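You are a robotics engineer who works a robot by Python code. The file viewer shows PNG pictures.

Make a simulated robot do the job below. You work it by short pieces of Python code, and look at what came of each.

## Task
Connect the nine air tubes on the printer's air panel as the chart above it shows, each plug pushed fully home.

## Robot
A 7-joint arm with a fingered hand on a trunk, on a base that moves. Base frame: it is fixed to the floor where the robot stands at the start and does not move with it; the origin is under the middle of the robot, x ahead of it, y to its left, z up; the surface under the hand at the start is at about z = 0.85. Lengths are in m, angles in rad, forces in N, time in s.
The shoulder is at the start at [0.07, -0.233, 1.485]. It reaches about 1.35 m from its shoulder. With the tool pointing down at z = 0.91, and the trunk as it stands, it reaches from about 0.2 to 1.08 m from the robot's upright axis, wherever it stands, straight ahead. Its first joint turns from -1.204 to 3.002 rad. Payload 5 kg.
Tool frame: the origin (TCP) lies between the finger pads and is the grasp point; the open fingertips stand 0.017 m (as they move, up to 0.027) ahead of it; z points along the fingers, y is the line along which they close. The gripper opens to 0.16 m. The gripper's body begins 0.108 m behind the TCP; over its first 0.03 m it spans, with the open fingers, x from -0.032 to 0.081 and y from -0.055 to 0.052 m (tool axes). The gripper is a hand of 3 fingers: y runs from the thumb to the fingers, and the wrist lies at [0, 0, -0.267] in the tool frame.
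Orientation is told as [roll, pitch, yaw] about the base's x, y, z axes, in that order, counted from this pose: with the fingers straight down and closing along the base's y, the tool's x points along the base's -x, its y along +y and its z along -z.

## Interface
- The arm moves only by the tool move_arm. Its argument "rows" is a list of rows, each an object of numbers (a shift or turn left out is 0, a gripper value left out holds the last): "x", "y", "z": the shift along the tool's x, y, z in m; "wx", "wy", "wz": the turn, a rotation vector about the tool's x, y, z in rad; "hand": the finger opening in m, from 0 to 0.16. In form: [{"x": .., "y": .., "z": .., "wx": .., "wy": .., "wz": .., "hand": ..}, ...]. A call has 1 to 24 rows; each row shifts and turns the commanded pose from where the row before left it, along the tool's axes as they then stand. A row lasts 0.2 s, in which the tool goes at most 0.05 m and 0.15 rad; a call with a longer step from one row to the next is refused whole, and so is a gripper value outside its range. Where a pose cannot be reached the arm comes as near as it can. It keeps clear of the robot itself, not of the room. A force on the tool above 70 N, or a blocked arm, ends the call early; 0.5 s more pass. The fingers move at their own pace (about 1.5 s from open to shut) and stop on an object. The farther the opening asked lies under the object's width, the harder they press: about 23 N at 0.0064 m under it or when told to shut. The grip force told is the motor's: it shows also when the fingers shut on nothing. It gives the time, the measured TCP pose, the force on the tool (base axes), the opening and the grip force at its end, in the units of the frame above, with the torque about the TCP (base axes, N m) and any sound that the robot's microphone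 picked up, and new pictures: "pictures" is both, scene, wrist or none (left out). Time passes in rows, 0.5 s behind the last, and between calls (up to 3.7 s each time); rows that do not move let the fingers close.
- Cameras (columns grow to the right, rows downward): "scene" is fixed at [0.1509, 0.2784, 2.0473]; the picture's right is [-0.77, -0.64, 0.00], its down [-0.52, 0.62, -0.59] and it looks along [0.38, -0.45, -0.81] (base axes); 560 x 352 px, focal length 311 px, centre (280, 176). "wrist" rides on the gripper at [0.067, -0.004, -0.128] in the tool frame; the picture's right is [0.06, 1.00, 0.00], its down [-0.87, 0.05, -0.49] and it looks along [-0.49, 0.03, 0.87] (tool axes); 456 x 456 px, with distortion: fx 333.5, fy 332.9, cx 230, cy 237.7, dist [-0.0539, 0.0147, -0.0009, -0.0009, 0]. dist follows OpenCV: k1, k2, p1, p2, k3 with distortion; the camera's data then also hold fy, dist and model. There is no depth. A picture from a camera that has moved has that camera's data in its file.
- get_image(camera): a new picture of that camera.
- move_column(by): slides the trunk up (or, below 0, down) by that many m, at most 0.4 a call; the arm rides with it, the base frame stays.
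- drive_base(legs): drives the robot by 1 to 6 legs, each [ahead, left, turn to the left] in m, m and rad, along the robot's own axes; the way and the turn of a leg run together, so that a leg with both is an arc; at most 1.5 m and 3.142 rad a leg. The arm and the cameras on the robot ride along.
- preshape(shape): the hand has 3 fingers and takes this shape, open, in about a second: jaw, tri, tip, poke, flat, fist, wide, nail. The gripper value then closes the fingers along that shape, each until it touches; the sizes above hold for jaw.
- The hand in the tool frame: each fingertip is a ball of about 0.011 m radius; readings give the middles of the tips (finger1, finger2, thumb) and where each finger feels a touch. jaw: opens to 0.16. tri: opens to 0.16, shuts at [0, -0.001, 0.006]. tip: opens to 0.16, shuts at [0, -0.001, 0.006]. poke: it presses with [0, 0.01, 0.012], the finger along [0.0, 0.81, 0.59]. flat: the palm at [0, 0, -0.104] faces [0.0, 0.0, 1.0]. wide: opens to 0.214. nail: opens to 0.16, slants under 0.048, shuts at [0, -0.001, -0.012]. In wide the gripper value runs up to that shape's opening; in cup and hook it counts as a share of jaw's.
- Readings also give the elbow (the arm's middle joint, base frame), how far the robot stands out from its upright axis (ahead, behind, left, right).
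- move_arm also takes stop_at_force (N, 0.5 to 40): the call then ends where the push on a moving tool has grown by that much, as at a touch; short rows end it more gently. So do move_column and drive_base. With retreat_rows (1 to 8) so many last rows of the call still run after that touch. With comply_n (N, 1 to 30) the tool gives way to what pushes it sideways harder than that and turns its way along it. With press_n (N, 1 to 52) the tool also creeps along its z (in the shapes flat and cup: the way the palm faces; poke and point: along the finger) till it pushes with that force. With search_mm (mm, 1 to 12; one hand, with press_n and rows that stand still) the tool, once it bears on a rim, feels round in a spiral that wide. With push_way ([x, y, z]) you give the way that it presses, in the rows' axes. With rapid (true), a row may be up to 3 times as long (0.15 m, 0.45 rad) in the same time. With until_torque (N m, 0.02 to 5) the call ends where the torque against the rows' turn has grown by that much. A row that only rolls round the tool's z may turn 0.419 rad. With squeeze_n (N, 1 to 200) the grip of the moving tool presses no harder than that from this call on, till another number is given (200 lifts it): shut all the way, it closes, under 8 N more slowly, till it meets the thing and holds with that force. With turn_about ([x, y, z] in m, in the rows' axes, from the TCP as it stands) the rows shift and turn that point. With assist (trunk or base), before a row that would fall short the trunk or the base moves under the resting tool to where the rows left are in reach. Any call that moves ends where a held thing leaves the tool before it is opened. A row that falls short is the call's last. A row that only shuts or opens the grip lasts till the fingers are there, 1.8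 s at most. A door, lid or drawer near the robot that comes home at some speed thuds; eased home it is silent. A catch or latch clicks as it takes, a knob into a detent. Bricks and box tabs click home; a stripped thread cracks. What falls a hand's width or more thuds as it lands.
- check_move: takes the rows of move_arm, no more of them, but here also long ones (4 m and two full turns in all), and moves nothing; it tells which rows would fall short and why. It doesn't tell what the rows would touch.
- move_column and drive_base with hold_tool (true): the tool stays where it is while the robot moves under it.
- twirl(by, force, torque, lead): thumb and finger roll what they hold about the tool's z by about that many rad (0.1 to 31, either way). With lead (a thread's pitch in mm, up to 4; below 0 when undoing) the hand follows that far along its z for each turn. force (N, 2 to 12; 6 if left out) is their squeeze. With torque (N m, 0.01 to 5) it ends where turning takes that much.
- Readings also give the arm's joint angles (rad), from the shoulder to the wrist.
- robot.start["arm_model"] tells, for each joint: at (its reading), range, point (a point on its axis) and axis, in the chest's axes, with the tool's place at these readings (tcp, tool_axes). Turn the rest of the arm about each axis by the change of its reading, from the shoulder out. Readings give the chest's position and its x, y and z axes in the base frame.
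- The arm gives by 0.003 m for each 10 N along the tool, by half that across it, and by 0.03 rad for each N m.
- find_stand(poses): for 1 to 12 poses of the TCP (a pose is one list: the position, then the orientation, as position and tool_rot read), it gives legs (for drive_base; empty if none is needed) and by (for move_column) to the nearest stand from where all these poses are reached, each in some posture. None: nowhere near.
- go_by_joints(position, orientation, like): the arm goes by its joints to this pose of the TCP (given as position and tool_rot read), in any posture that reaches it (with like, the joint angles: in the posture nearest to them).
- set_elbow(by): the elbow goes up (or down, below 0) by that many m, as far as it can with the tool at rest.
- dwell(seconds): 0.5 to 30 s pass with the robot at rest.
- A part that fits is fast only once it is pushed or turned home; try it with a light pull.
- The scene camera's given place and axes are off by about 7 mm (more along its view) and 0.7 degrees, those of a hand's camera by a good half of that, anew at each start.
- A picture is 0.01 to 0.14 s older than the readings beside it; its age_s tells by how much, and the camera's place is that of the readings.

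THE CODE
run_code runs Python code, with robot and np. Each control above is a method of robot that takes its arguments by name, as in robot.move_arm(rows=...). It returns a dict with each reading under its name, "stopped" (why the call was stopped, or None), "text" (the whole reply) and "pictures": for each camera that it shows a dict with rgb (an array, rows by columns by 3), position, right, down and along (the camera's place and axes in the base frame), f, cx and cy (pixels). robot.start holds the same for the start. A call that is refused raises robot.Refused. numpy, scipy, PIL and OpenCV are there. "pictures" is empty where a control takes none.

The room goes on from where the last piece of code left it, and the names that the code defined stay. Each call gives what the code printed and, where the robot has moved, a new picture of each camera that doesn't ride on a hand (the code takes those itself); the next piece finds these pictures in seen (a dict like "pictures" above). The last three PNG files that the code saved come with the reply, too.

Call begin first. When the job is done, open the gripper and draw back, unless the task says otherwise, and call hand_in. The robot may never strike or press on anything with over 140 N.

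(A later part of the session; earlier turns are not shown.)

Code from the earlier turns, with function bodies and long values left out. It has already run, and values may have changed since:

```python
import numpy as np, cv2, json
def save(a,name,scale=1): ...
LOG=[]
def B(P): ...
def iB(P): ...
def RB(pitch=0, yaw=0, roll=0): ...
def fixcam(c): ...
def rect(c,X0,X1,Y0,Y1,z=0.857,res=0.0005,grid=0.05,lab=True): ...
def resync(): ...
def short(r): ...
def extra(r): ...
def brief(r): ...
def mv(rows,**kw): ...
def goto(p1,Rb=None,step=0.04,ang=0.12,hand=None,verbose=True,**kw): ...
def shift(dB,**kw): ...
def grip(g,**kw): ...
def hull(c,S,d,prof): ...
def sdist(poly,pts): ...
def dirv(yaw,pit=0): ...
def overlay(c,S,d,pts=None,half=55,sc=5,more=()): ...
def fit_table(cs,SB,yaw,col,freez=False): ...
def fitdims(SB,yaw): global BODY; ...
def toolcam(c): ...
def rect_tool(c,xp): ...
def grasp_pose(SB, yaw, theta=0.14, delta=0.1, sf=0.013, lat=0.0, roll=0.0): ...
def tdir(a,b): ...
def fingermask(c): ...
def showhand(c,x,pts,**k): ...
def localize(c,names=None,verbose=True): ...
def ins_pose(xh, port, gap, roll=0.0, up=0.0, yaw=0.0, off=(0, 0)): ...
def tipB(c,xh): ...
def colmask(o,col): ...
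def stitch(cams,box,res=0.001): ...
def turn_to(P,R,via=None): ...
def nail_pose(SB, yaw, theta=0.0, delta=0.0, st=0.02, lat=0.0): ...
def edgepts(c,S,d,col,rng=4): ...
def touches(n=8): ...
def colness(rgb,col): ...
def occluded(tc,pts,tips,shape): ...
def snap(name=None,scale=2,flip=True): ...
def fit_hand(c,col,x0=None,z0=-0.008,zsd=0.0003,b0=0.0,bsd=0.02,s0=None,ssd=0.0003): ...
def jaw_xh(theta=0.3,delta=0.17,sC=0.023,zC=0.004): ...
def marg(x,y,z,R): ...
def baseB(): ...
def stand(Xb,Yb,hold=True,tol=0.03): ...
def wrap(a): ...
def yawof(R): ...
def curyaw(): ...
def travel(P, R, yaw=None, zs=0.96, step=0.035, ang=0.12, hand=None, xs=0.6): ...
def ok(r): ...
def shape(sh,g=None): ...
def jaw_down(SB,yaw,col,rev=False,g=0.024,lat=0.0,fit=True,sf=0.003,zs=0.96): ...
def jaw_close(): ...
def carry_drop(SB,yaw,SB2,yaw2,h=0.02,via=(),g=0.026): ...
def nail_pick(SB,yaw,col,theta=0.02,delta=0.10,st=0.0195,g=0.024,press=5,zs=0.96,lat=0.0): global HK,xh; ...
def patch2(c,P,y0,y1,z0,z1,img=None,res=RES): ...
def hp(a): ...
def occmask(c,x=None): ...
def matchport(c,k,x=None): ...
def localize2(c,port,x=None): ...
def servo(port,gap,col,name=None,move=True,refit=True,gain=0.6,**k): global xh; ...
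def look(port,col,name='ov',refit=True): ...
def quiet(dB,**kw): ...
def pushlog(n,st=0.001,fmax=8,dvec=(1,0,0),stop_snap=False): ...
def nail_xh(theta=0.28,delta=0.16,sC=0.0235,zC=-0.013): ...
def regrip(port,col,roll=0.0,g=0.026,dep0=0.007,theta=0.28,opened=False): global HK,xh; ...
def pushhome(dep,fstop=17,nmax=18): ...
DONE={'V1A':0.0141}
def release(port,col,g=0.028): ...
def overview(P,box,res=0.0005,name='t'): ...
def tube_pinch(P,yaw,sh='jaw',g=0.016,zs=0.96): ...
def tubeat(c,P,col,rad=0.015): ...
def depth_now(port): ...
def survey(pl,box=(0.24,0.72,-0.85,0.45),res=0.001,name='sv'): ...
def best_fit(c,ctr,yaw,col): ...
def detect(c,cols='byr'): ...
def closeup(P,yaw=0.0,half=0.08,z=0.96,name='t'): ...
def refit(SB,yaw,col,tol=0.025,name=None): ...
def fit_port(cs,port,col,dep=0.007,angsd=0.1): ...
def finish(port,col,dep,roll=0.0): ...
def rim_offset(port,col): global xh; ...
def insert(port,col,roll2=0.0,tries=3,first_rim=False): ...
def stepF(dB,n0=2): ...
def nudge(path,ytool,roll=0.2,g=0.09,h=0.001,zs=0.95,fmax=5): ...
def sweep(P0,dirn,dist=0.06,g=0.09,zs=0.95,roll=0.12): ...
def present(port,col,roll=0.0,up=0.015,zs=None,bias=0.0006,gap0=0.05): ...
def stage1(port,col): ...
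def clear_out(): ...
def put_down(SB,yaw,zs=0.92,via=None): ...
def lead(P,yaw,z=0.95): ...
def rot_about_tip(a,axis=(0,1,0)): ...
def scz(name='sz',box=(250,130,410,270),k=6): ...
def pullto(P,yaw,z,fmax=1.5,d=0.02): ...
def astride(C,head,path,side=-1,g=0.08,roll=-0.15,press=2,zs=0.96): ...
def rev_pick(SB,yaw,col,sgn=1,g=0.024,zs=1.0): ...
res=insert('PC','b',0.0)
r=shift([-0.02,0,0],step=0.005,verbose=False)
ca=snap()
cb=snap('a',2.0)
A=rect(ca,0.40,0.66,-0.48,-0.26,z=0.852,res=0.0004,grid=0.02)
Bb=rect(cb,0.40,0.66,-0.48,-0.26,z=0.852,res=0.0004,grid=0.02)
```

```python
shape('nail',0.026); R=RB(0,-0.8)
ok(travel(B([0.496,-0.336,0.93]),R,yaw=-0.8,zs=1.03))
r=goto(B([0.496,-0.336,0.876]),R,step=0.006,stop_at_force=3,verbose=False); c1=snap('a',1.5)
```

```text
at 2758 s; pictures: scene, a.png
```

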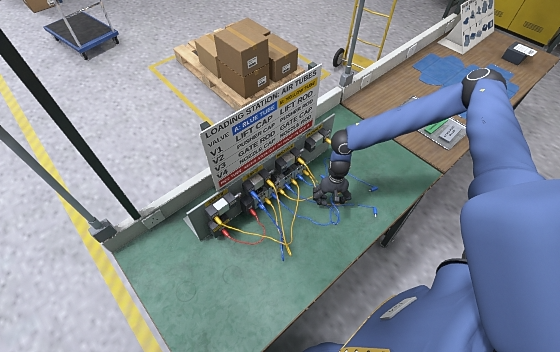

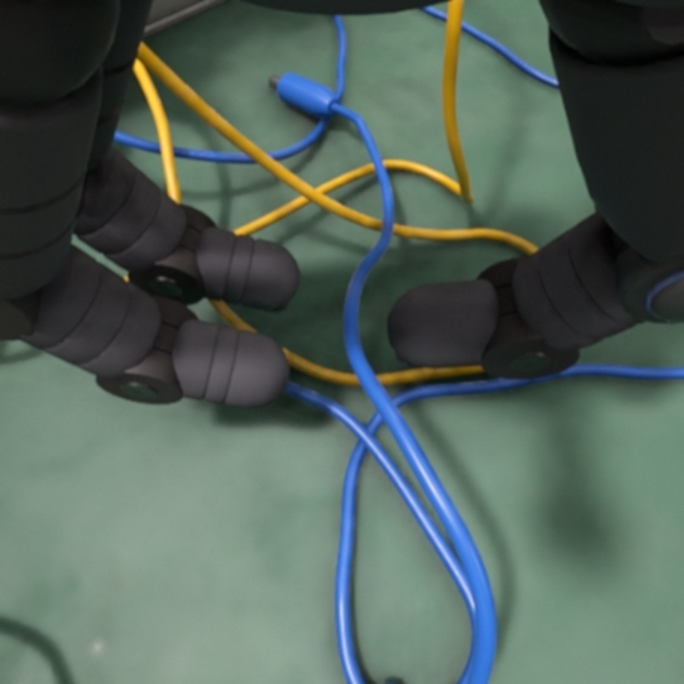

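```python
r=mv([{'hand':0.001}]+[{}]*3,squeeze_n=3); print(brief(r),r['fingertips'])
ok(goto(B([0.49,-0.338,0.93]),R,step=0.008,verbose=False)); c1=snap('a',1.5)
r=goto(B([0.465,-0.34,1.01]),R,step=0.008,verbose=True); c1=snap('b',1.5); scz()
```

```text
B [ 0.4961 -0.3348  0.8761] F [ 0.5  0.3 -0.5] T [-0.01 -0.01  0.02] gap 0.0 grip 2.6 stop None {'mean force': [-0.05, 0.1, 0.03]} [[0.0153, 0.0052, -0.011], [-0.0154, 0.0073, -0.0107], [0.0001, -0.0112, -0.0128]]
B [ 0.4668 -0.3397  1.0093] F [ 0.1  0.1 -0.2] T [0.02 0.   0.02] gap 0.0 grip 2.8 stop None {}
at 2766 s; pictures: scene, a.png, b.png, sz.png
```

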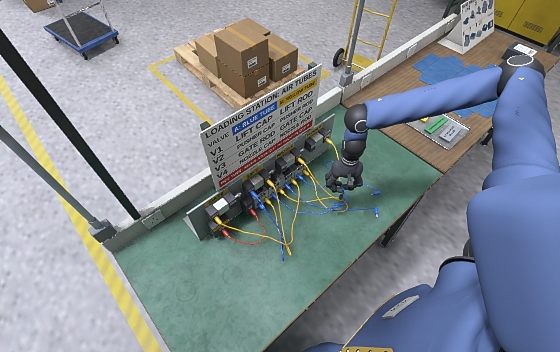

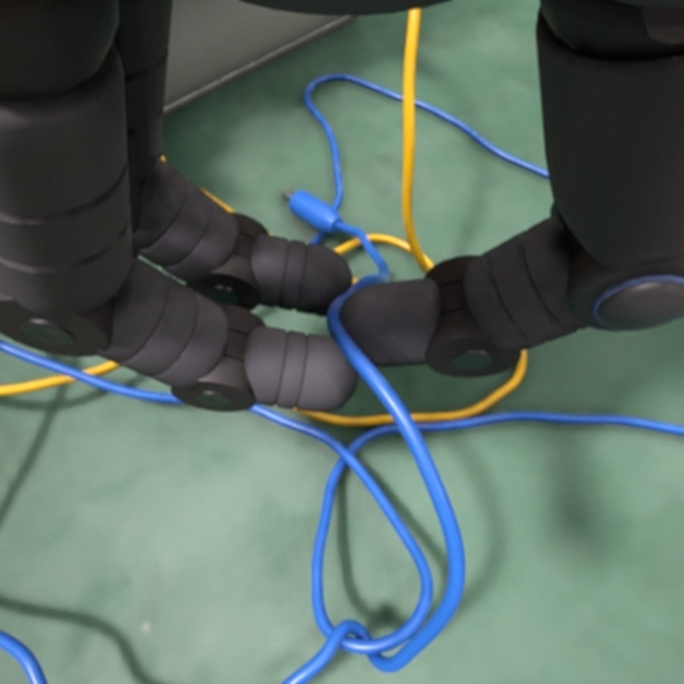

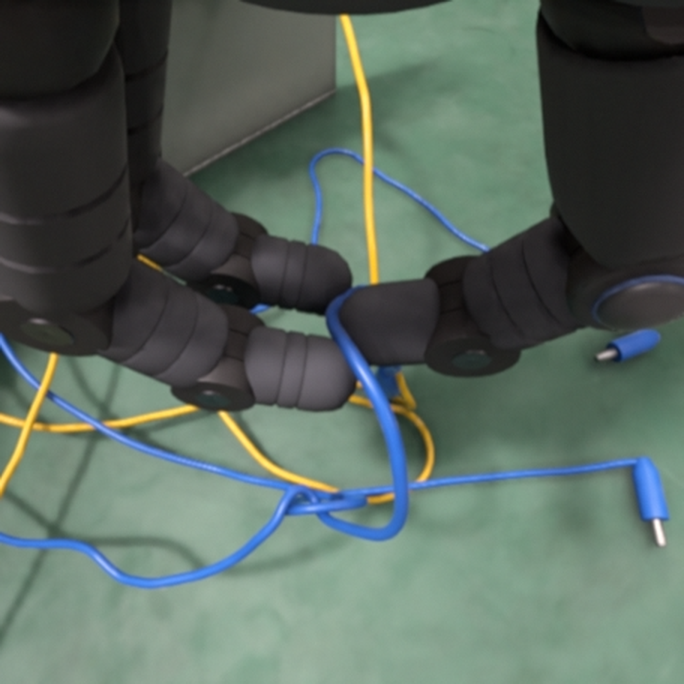

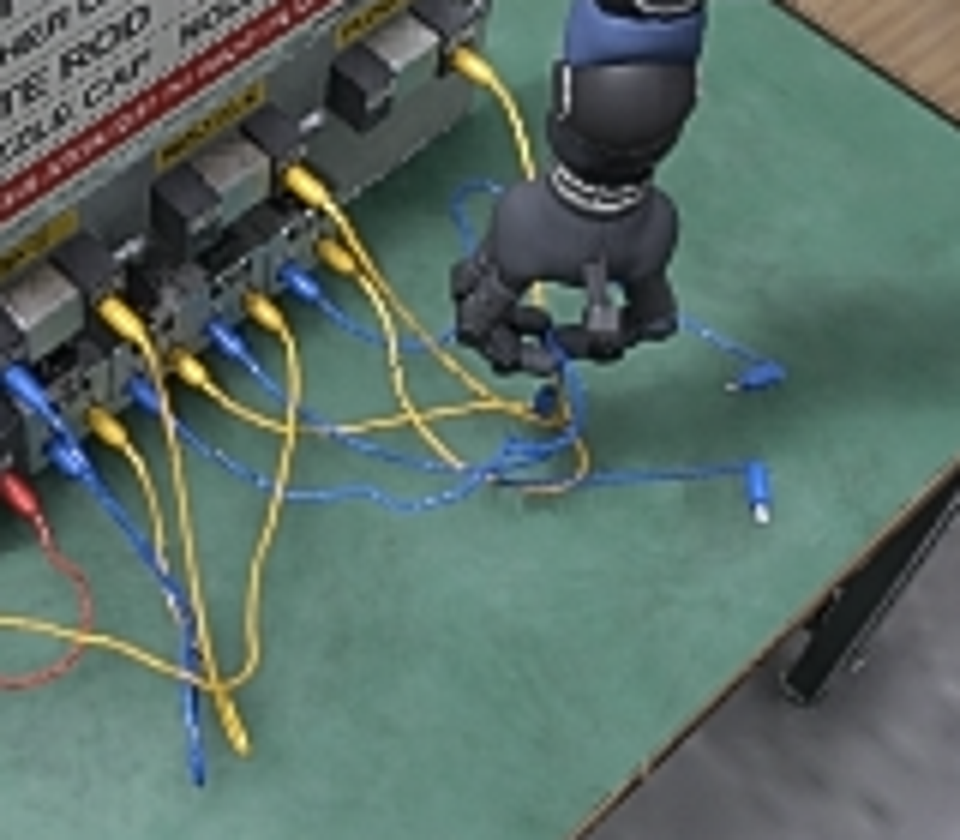

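```python
r=goto(B([0.46,-0.335,1.055]),R,step=0.008,verbose=True); scz('sz')
stand(-0.08,0.22)
r=goto(B([0.41,-0.35,1.05]),RB(0,-1.5),step=0.008,ang=0.06,verbose=True)
r=goto(B([0.39,-0.37,1.035]),RB(0,-2.0),step=0.008,ang=0.06,verbose=True); c1=snap('b',1.5); scz('sz2')
```

```text
B [ 0.4588 -0.3359  1.0554] F [-1.1  0.   0.1] T [ 0.01  0.02 -0.02] gap 0.0 grip 3.0 stop None {}
base [-0.077  0.213] tool [ 0.46  -0.339  1.055] None [] [1.567, 1.433, -1.852, 2.068, -1.323, -0.143, 1.431]
B [ 0.4111 -0.3497  1.0503] F [-0.5  0.3  0.4] T [ 0.03 -0.02  0.  ] gap 0.0 grip 2.9 stop None {}
B [ 0.3885 -0.3699  1.0355] F [ 0.1 -1.  -0.6] T [ 0.   -0.01  0.02] gap 0.0 grip 3.3 stop None {}
at 2777 s; pictures: scene, sz.png, b.png, sz2.png
```

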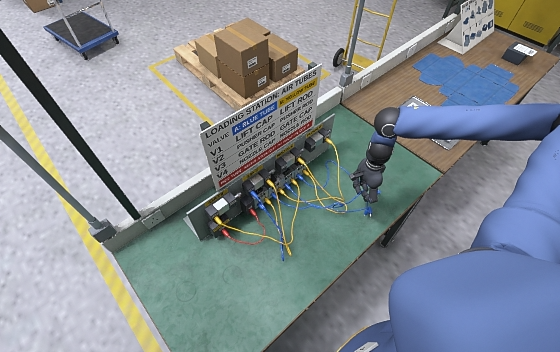

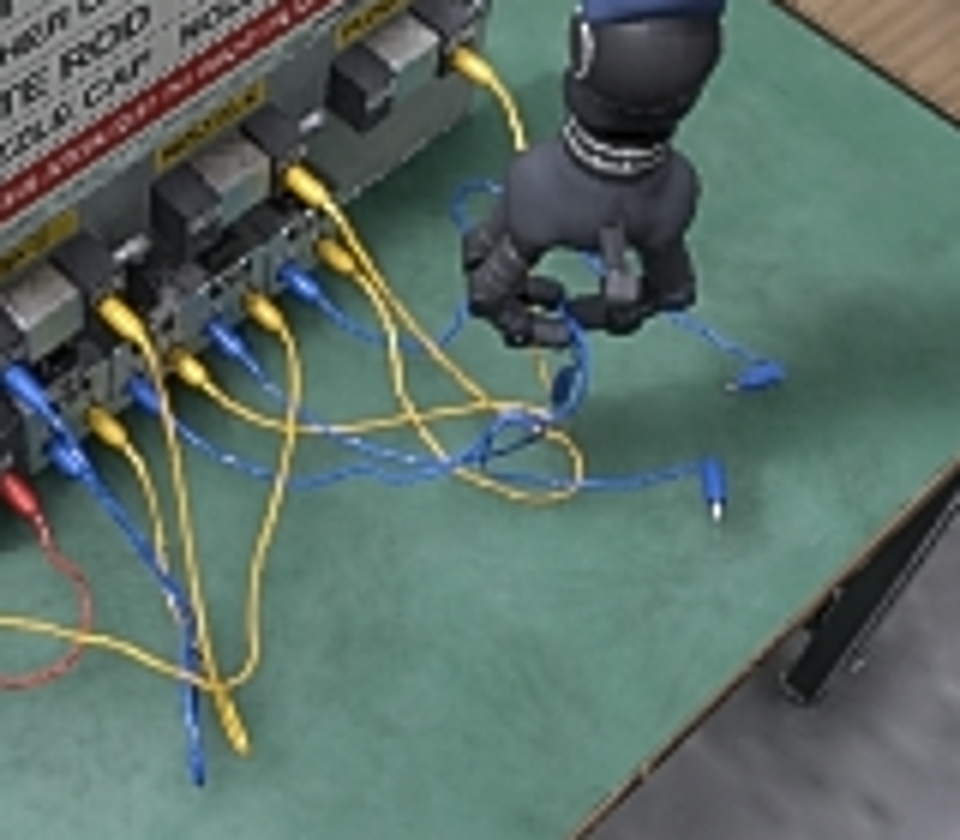

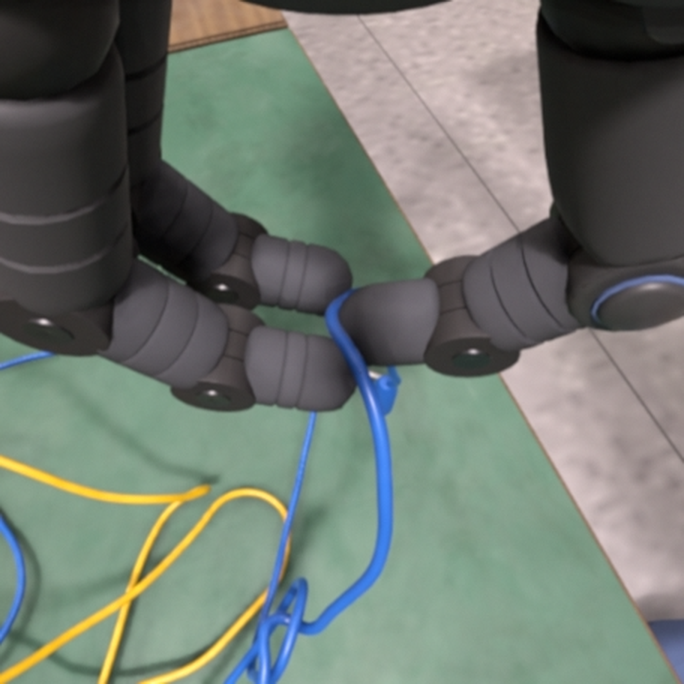

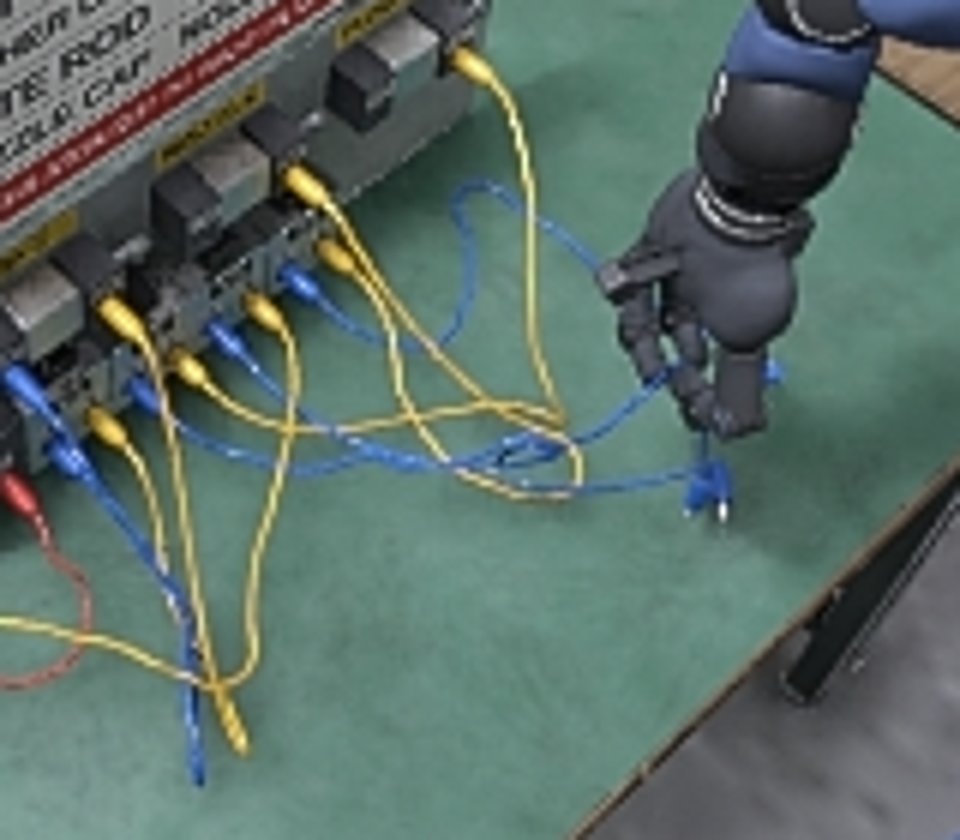

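```python
R=RB(0,-1.8)
r=goto(B([0.385,-0.455,1.02]),R,step=0.006,ang=0.06,stop_at_force=2.5,verbose=True); scz('sz')
r=goto(B([0.385,-0.45,0.995]),R,step=0.005,verbose=False)
r=goto(B([0.40,-0.405,0.94]),R,step=0.005,verbose=False); c1=snap('a',1.5)
r=goto(B([0.405,-0.39,0.89]),R,step=0.005,verbose=False); c1=snap('b',1.5)
```

```text
B [ 0.3856 -0.4542  1.0194] F [ 1.4  1.  -0.9] T [-0.03 -0.   -0.01] gap 0.0 grip 3.0 stop None {}
at 2794 s; pictures: scene, sz.png, a.png, b.png
```

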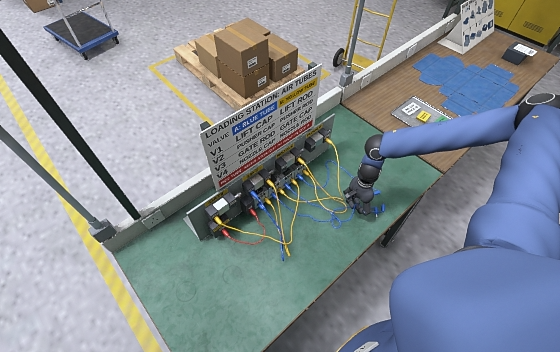

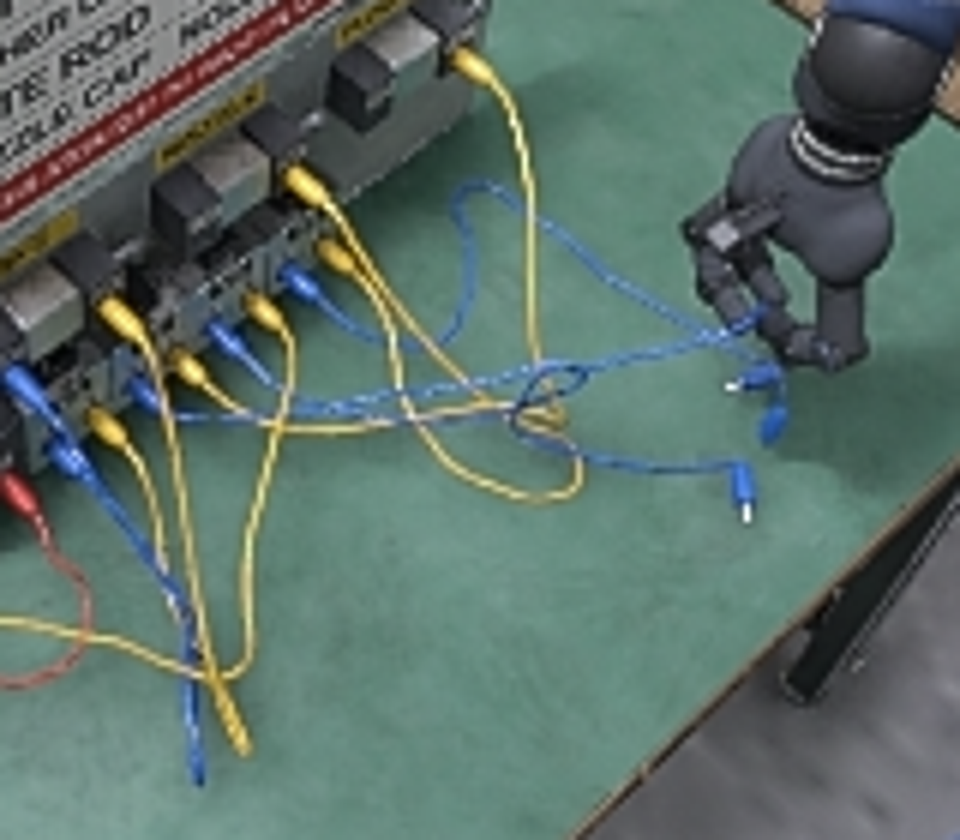

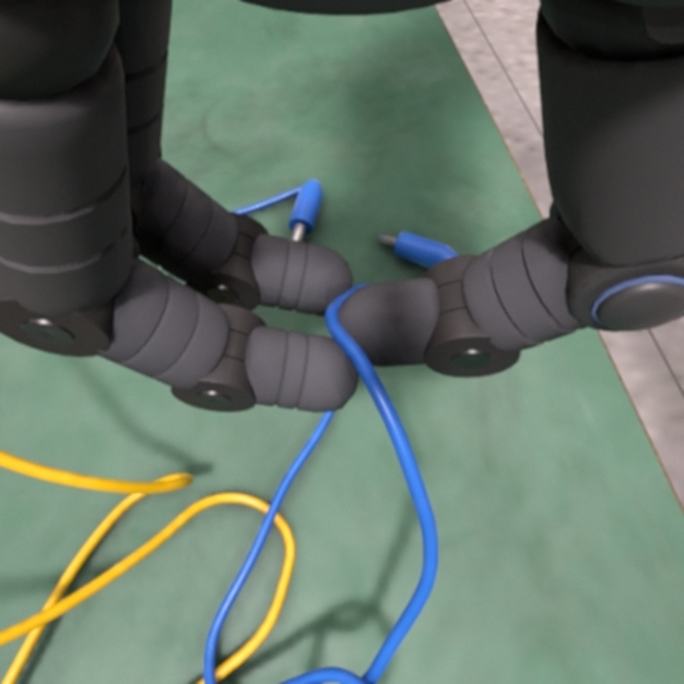

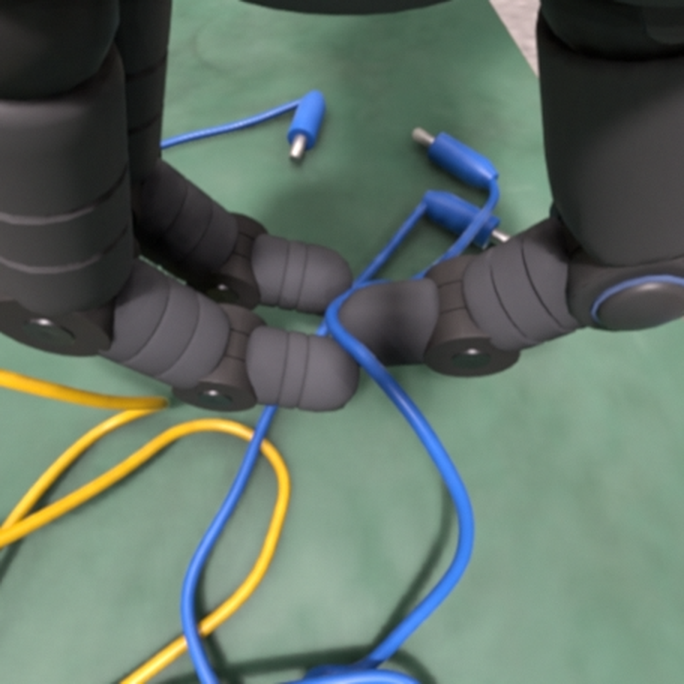

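```python
r=goto(B([0.39,-0.465,0.885]),RB(0,-1.55),step=0.005,ang=0.05,verbose=True); c1=snap('a',1.5)
save(rect(c1,0.26,0.46,-0.66,-0.40,z=0.8565,res=0.0004,grid=0.02),'t1.png')
```

```text
B [ 0.3917 -0.465   0.8852] F [0.9 0.5 0.2] T [-0.01  0.02  0.  ] gap 0.0 grip 2.6 stop None {}
at 2798 s; pictures: scene, a.png, t1.png
```

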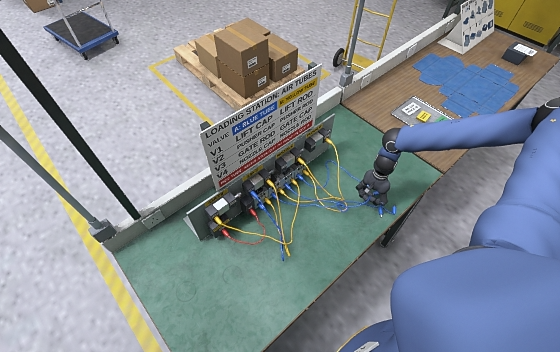

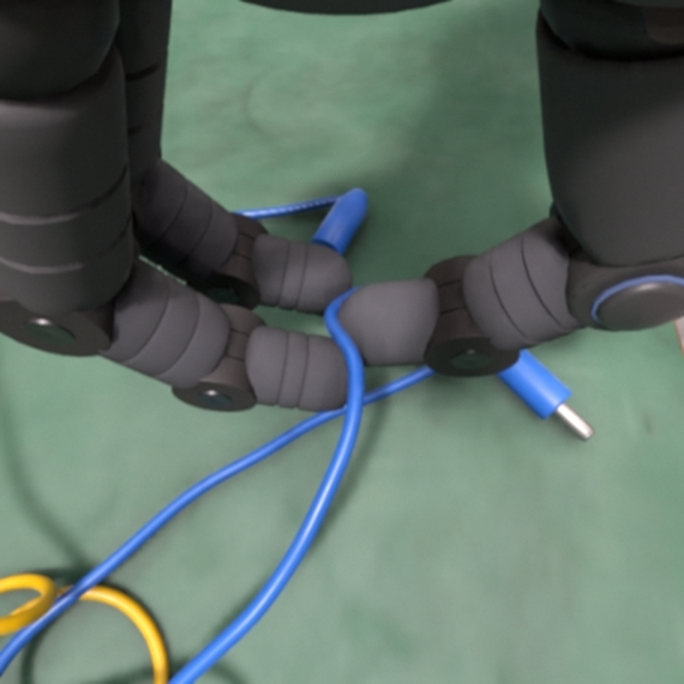

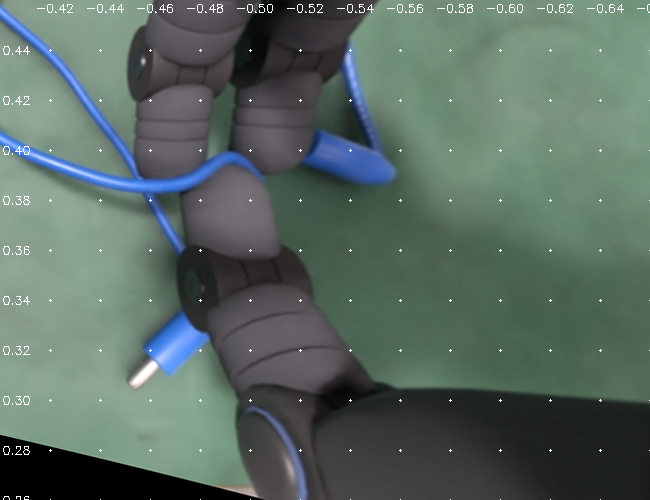

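```python
r=goto(B([0.395,-0.46,0.88]),RB(0,-1.25),step=0.005,ang=0.05,verbose=True); scz('sz',box=(320,160,440,250),k=7)
```

```text
B [ 0.3963 -0.4596  0.8814] F [0.2 0.2 0.1] T [ 0.    0.   -0.03] gap 0.0 grip 3.0 stop None {}
at 2800 s; pictures: scene, sz.png
```

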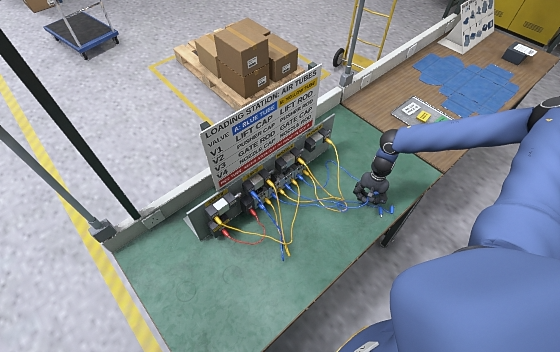

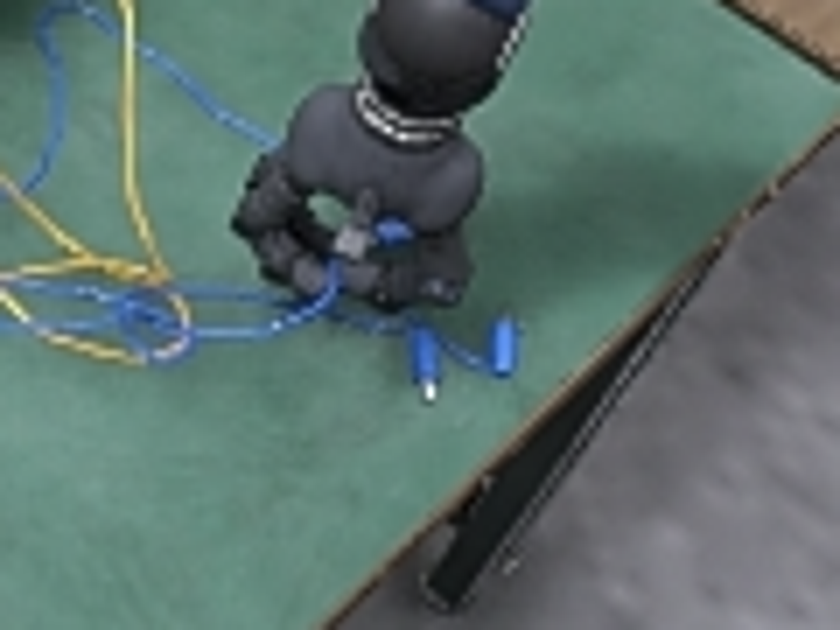

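```python
r=goto(B([0.40,-0.45,0.95]),RB(0,-1.25),step=0.006,verbose=False)
r=goto(B([0.40,-0.41,1.05]),RB(0,-1.25),step=0.006,verbose=True); scz('sz')
r=goto(B([0.37,-0.28,1.06]),RB(0,0.0),step=0.008,ang=0.06,verbose=True)
stand(-0.08,0.42)
r=goto(B([0.34,-0.15,1.06]),RB(0,1.2),step=0.008,ang=0.06,verbose=True)
r=goto(B([0.325,-0.04,1.04]),RB(0,2.0),step=0.008,ang=0.06,verbose=True); scz('sz2',box=(230,160,390,300)); c1=snap('a',1.5)
```

```text
B [ 0.4003 -0.4106  1.0509] F [ 1.4  0.9 -0.6] T [0.02 0.   0.  ] gap 0.0 grip 3.5 stop None {}
B [ 0.3689 -0.2797  1.0622] F [-0.   0.3 -0.4] T [ 0.01 -0.02  0.01] gap 0.0 grip 2.7 stop None {}
base [-0.083  0.42 ] tool [ 0.368 -0.28   1.061] None [] [1.271, 1.7, -1.553, 1.99, -1.297, -0.084, 0.3]
B [ 0.3395 -0.153   1.0604] F [ 0.5 -0.2 -0.1] T [ 0.01 -0.03 -0.01] gap 0.0 grip 2.7 stop None {}
B [ 0.3246 -0.0406  1.0397] F [-0.4 -0.1 -0.7] T [0.02 0.01 0.  ] gap 0.0 grip 3.1 stop None {}
at 2825 s; pictures: scene, sz.png, sz2.png, a.png
```

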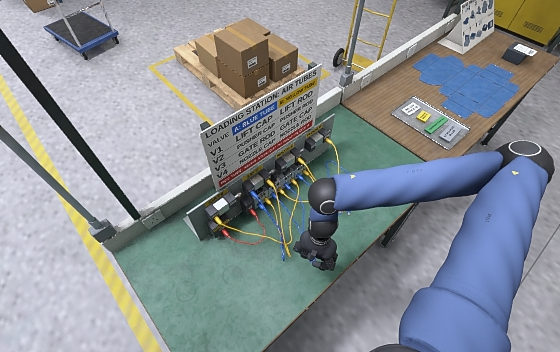

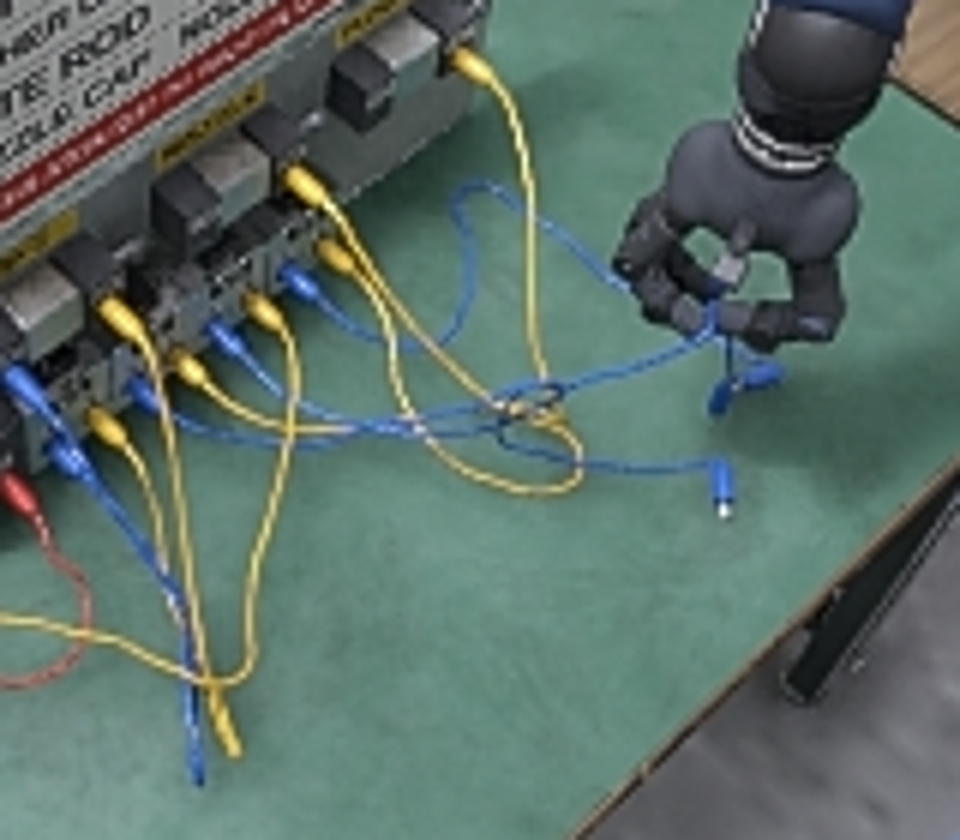

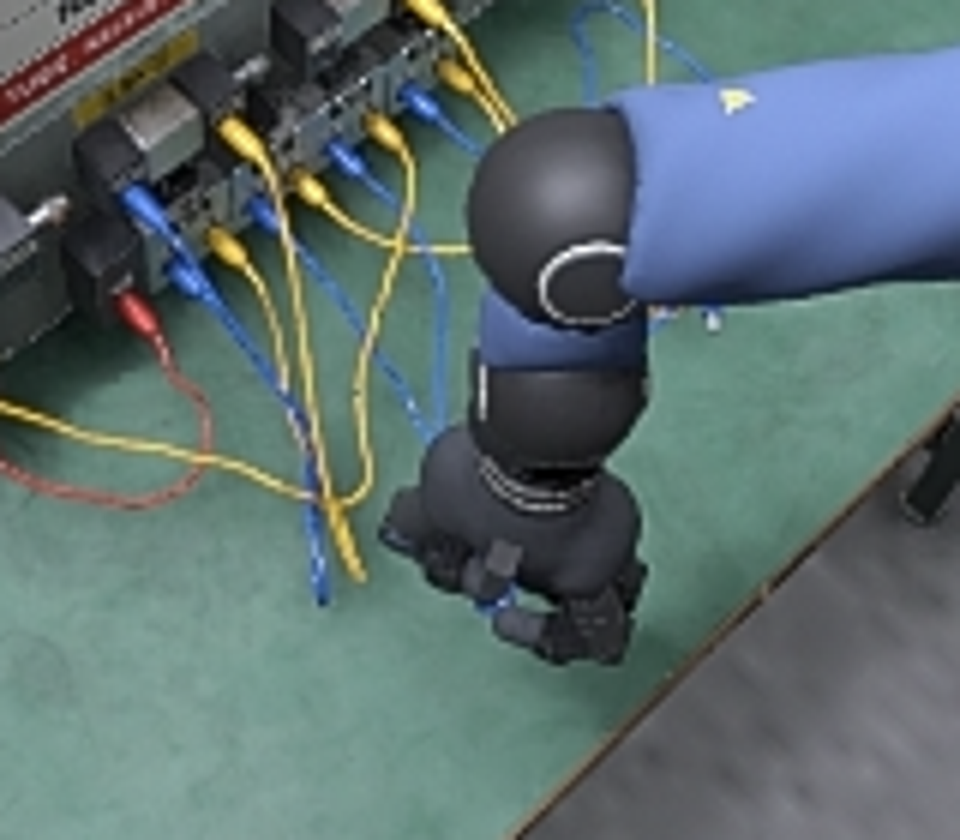

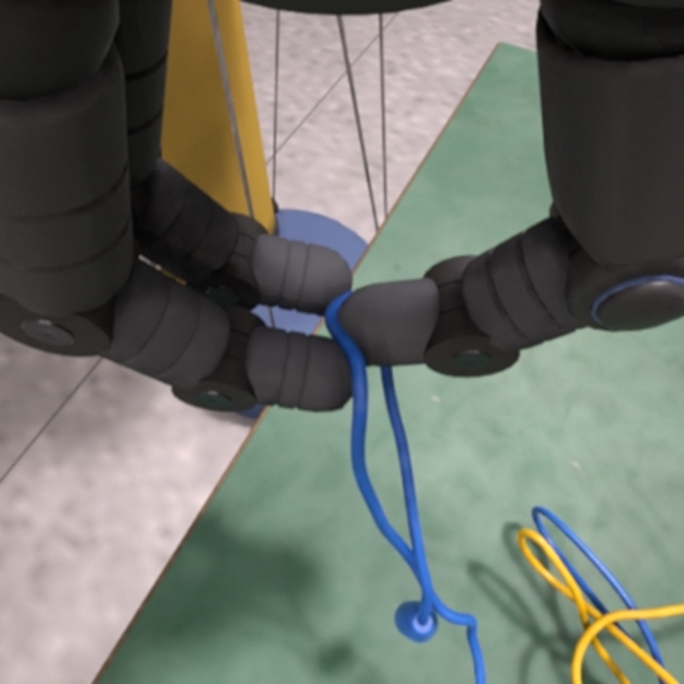

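```python
R=RB(0,1.9)
r=goto(B([0.315,0.02,1.025]),R,step=0.008,verbose=True)
r=goto(B([0.315,0.01,0.995]),R,step=0.005,verbose=False); c1=snap('a',1.5)
r=goto(B([0.325,-0.10,0.95]),R,step=0.006,verbose=False)
r=goto(B([0.335,-0.17,0.90]),R,step=0.006,verbose=False)
r=goto(B([0.345,-0.23,0.88]),R,step=0.006,verbose=False); c1=snap('b',1.5); scz('sz2',box=(230,160,390,300))
```

```text
B [0.3149 0.0197 1.0248] F [-0.3 -0.6 -0.4] T [ 0.01  0.03 -0.03] gap 0.0 grip 2.6 stop None {}
at 2840 s; pictures: scene, a.png, b.png, sz2.png
```

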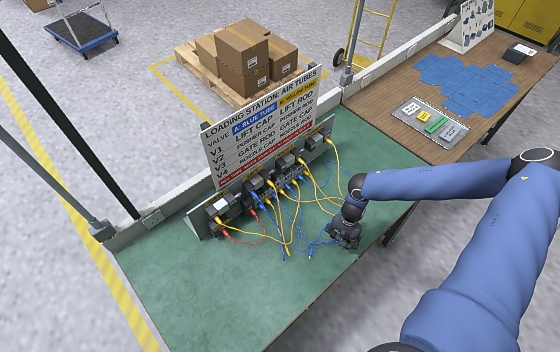

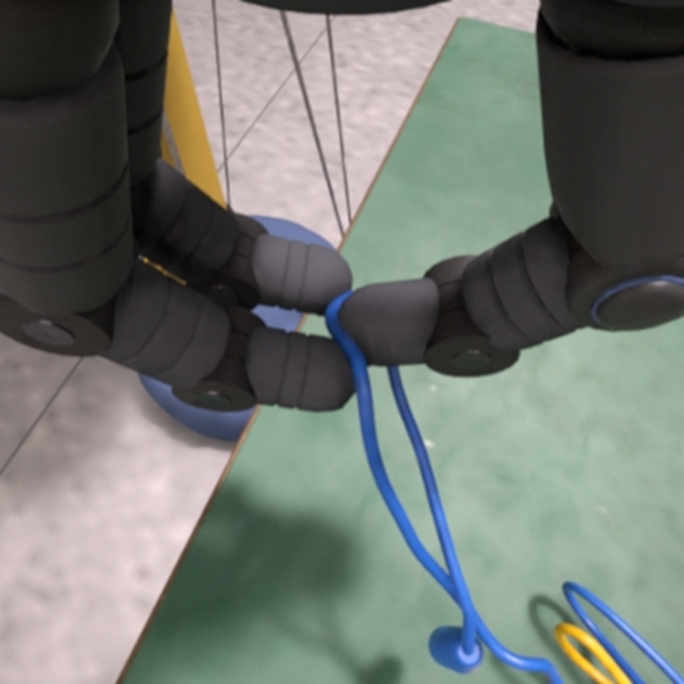

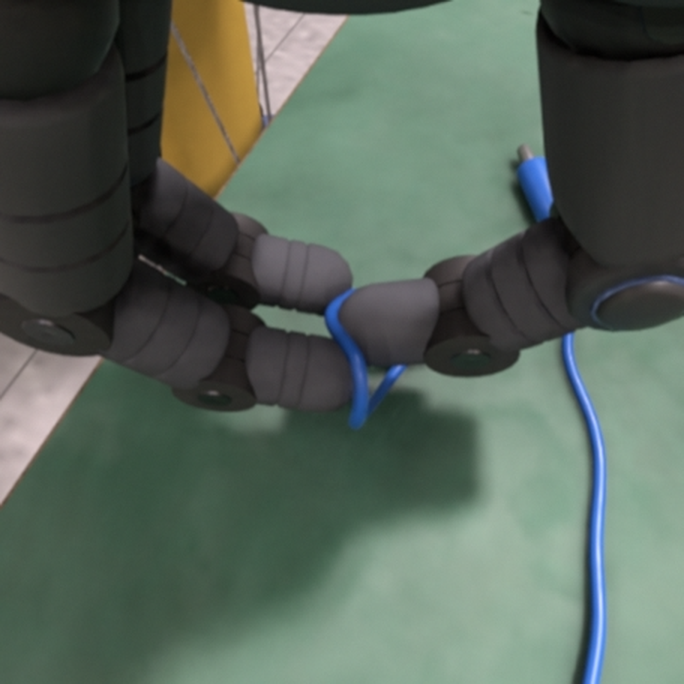

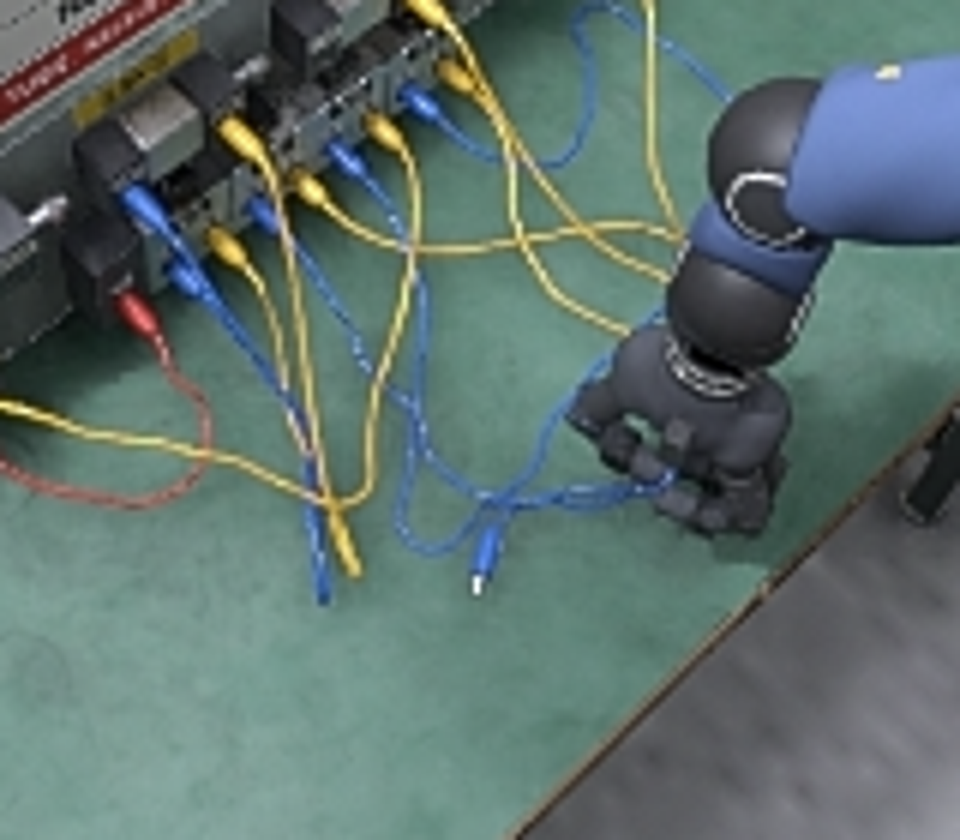

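```python
r=goto(B([0.345,-0.23,0.862]),R,step=0.005,stop_at_force=3,verbose=False); grip(0.035); shift([0,0,0.12],step=0.015,verbose=False)
shape('jaw',0.16)
cams=survey([(0.42,-0.12,1.06),(0.42,-0.28,1.06),(0.42,-0.45,1.06)],box=(0.25,0.74,-0.62,0.06),res=0.0007)
```

```text
b [0.4719, -0.1274] 2.381 0.51
b [0.3967, -0.1028] 2.288 0.33
y [0.4791, -0.0531] -2.479 0.84
b [0.4071, -0.3636] 3.126 0.21
b [0.4017, -0.5237] 1.198 0.5
y [0.5361, -0.3154] -2.35 0.88
at 2854 s; pictures: scene, sv.png
```

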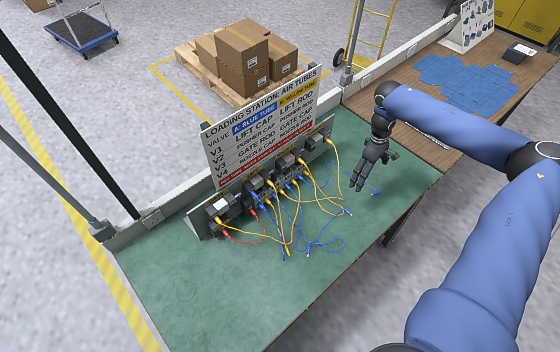

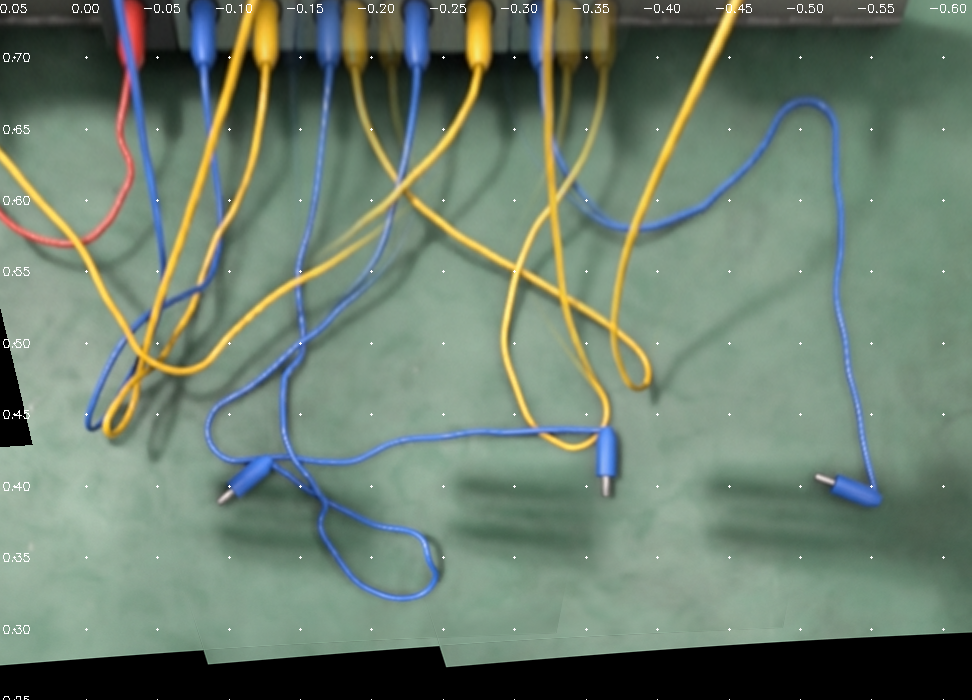

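```python
c=closeup((0.41,-0.14),yaw=0,half=0.10,z=0.98); print(detect(c,'b'))
```

```text
[('b', array([ 0.7305, -0.0052]), -2.915, 0.75), ('b', array([ 0.3967, -0.1025]), 2.297, 0.28)]
at 2857 s; pictures: scene, t.png
```

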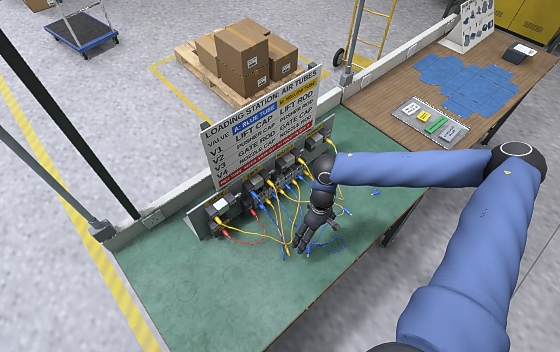

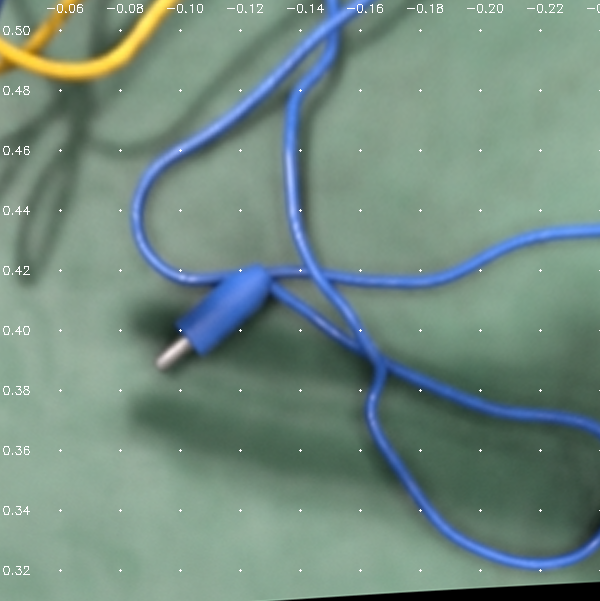

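```python
nudge([(0.404,-0.083),(0.420,-0.092),(0.437,-0.100),(0.455,-0.104)],1.35,roll=0.25,g=0.09,h=0.0002,zs=1.0)
shape('jaw',0.16); c=closeup((0.41,-0.14),yaw=0,half=0.10,z=0.98); print(detect(c,'b'))
```

```text
touch height -0.0014 [None, None, [-0.0017, -0.0636, 0.0176]] [-0.8  0.1  0.9]
[('b', array([ 0.7436, -0.0065]), -2.838, 0.45), ('b', array([ 0.4005, -0.1055]), 2.321, 0.38)]
at 2880 s; pictures: scene, t.png
```

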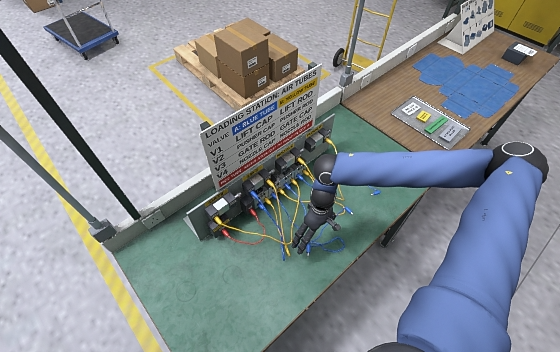

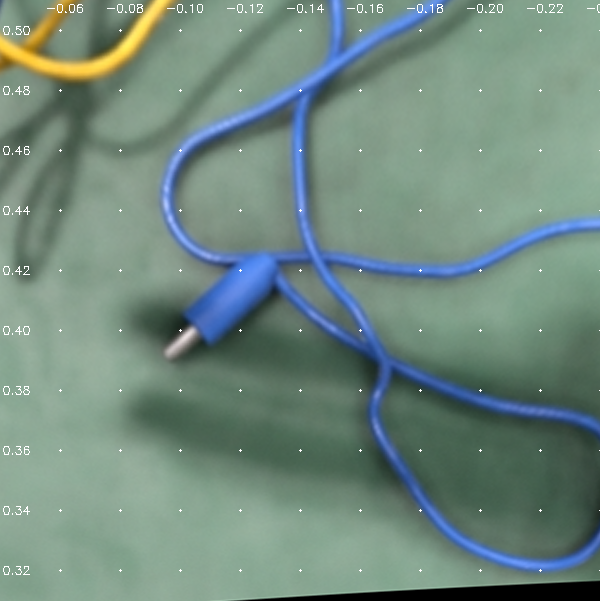

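```python
def front_pick(SB,yw,col='b',st=0.0065,g=0.021,zs=0.99):
    shape('nail',g); p,R=nail_pose(SB,yw,0.0,-0.05,st,0.0)
    ok(travel(p+[0,0,0.03],R,yaw=yw-0.05,zs=zs))
    SB,yw,c_=refit(SB,yw,col); p,R=nail_pose(SB,yw,0.0,-0.05,st,0.0)
    ok(goto(p+[0,0,0.018],R,step=0.006,verbose=False))
    r=goto(p+[0,0,0.002],R,step=0.003,stop_at_force=4,verbose=False)
    r=mv([{}]*8,press_n=5); print('down',brief(r)); snap('a',1.5)
    r=mv([{'hand':0.0}]+[{}]*5,squeeze_n=5,press_n=5); print('shut',brief(r))
    r=shift([0,0,0.010],step=0.004,verbose=False); print('lift',brief(r)); snap('b',1.5)
front_pick(np.array([0.4005,-0.1055]),2.321)
```

```text
plug [ 0.3983 -0.1054  0.8565  2.3096] err 0.26 n 98
down B [ 0.4014 -0.1123  0.848 ] F [ 0.5 -1.3  7.7] T [-0.08  0.04  0.02] gap 0.0213 grip 0.0 stop None {'mean force': [-0.39, 0.2, 3.38], 'touch': [[0.015, 0.0188, -0.0019], [-0.0153, 0.018, -0.0022], [0.0003, -0.0232, -0.0023]]}
shut B [ 0.4012 -0.1126  0.8476] F [ 0.5 -0.6  4.9] T [-0.04  0.06 -0.01] gap 0.0098 grip 5.0 stop None {'mean force': [-0.19, -0.41, 4.64], 'touch': [[0.0151, 0.0098, -0.0063], [-0.0162, 0.0113, -0.0054], [0.0007, -0.0074, -0.0101]]}
lift B [ 0.4002 -0.1117  0.8571] F [-0.3 -0.5 -0.1] T [ 0.   -0.01  0.  ] gap 0.0086 grip 5.4 stop None {'touch': [[0.0145, 0.0048, -0.01], [-0.0156, 0.0052, -0.0077], [0.0021, -0.0075, -0.011]]}
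at 2898 s; pictures: scene, a.png, b.png
```

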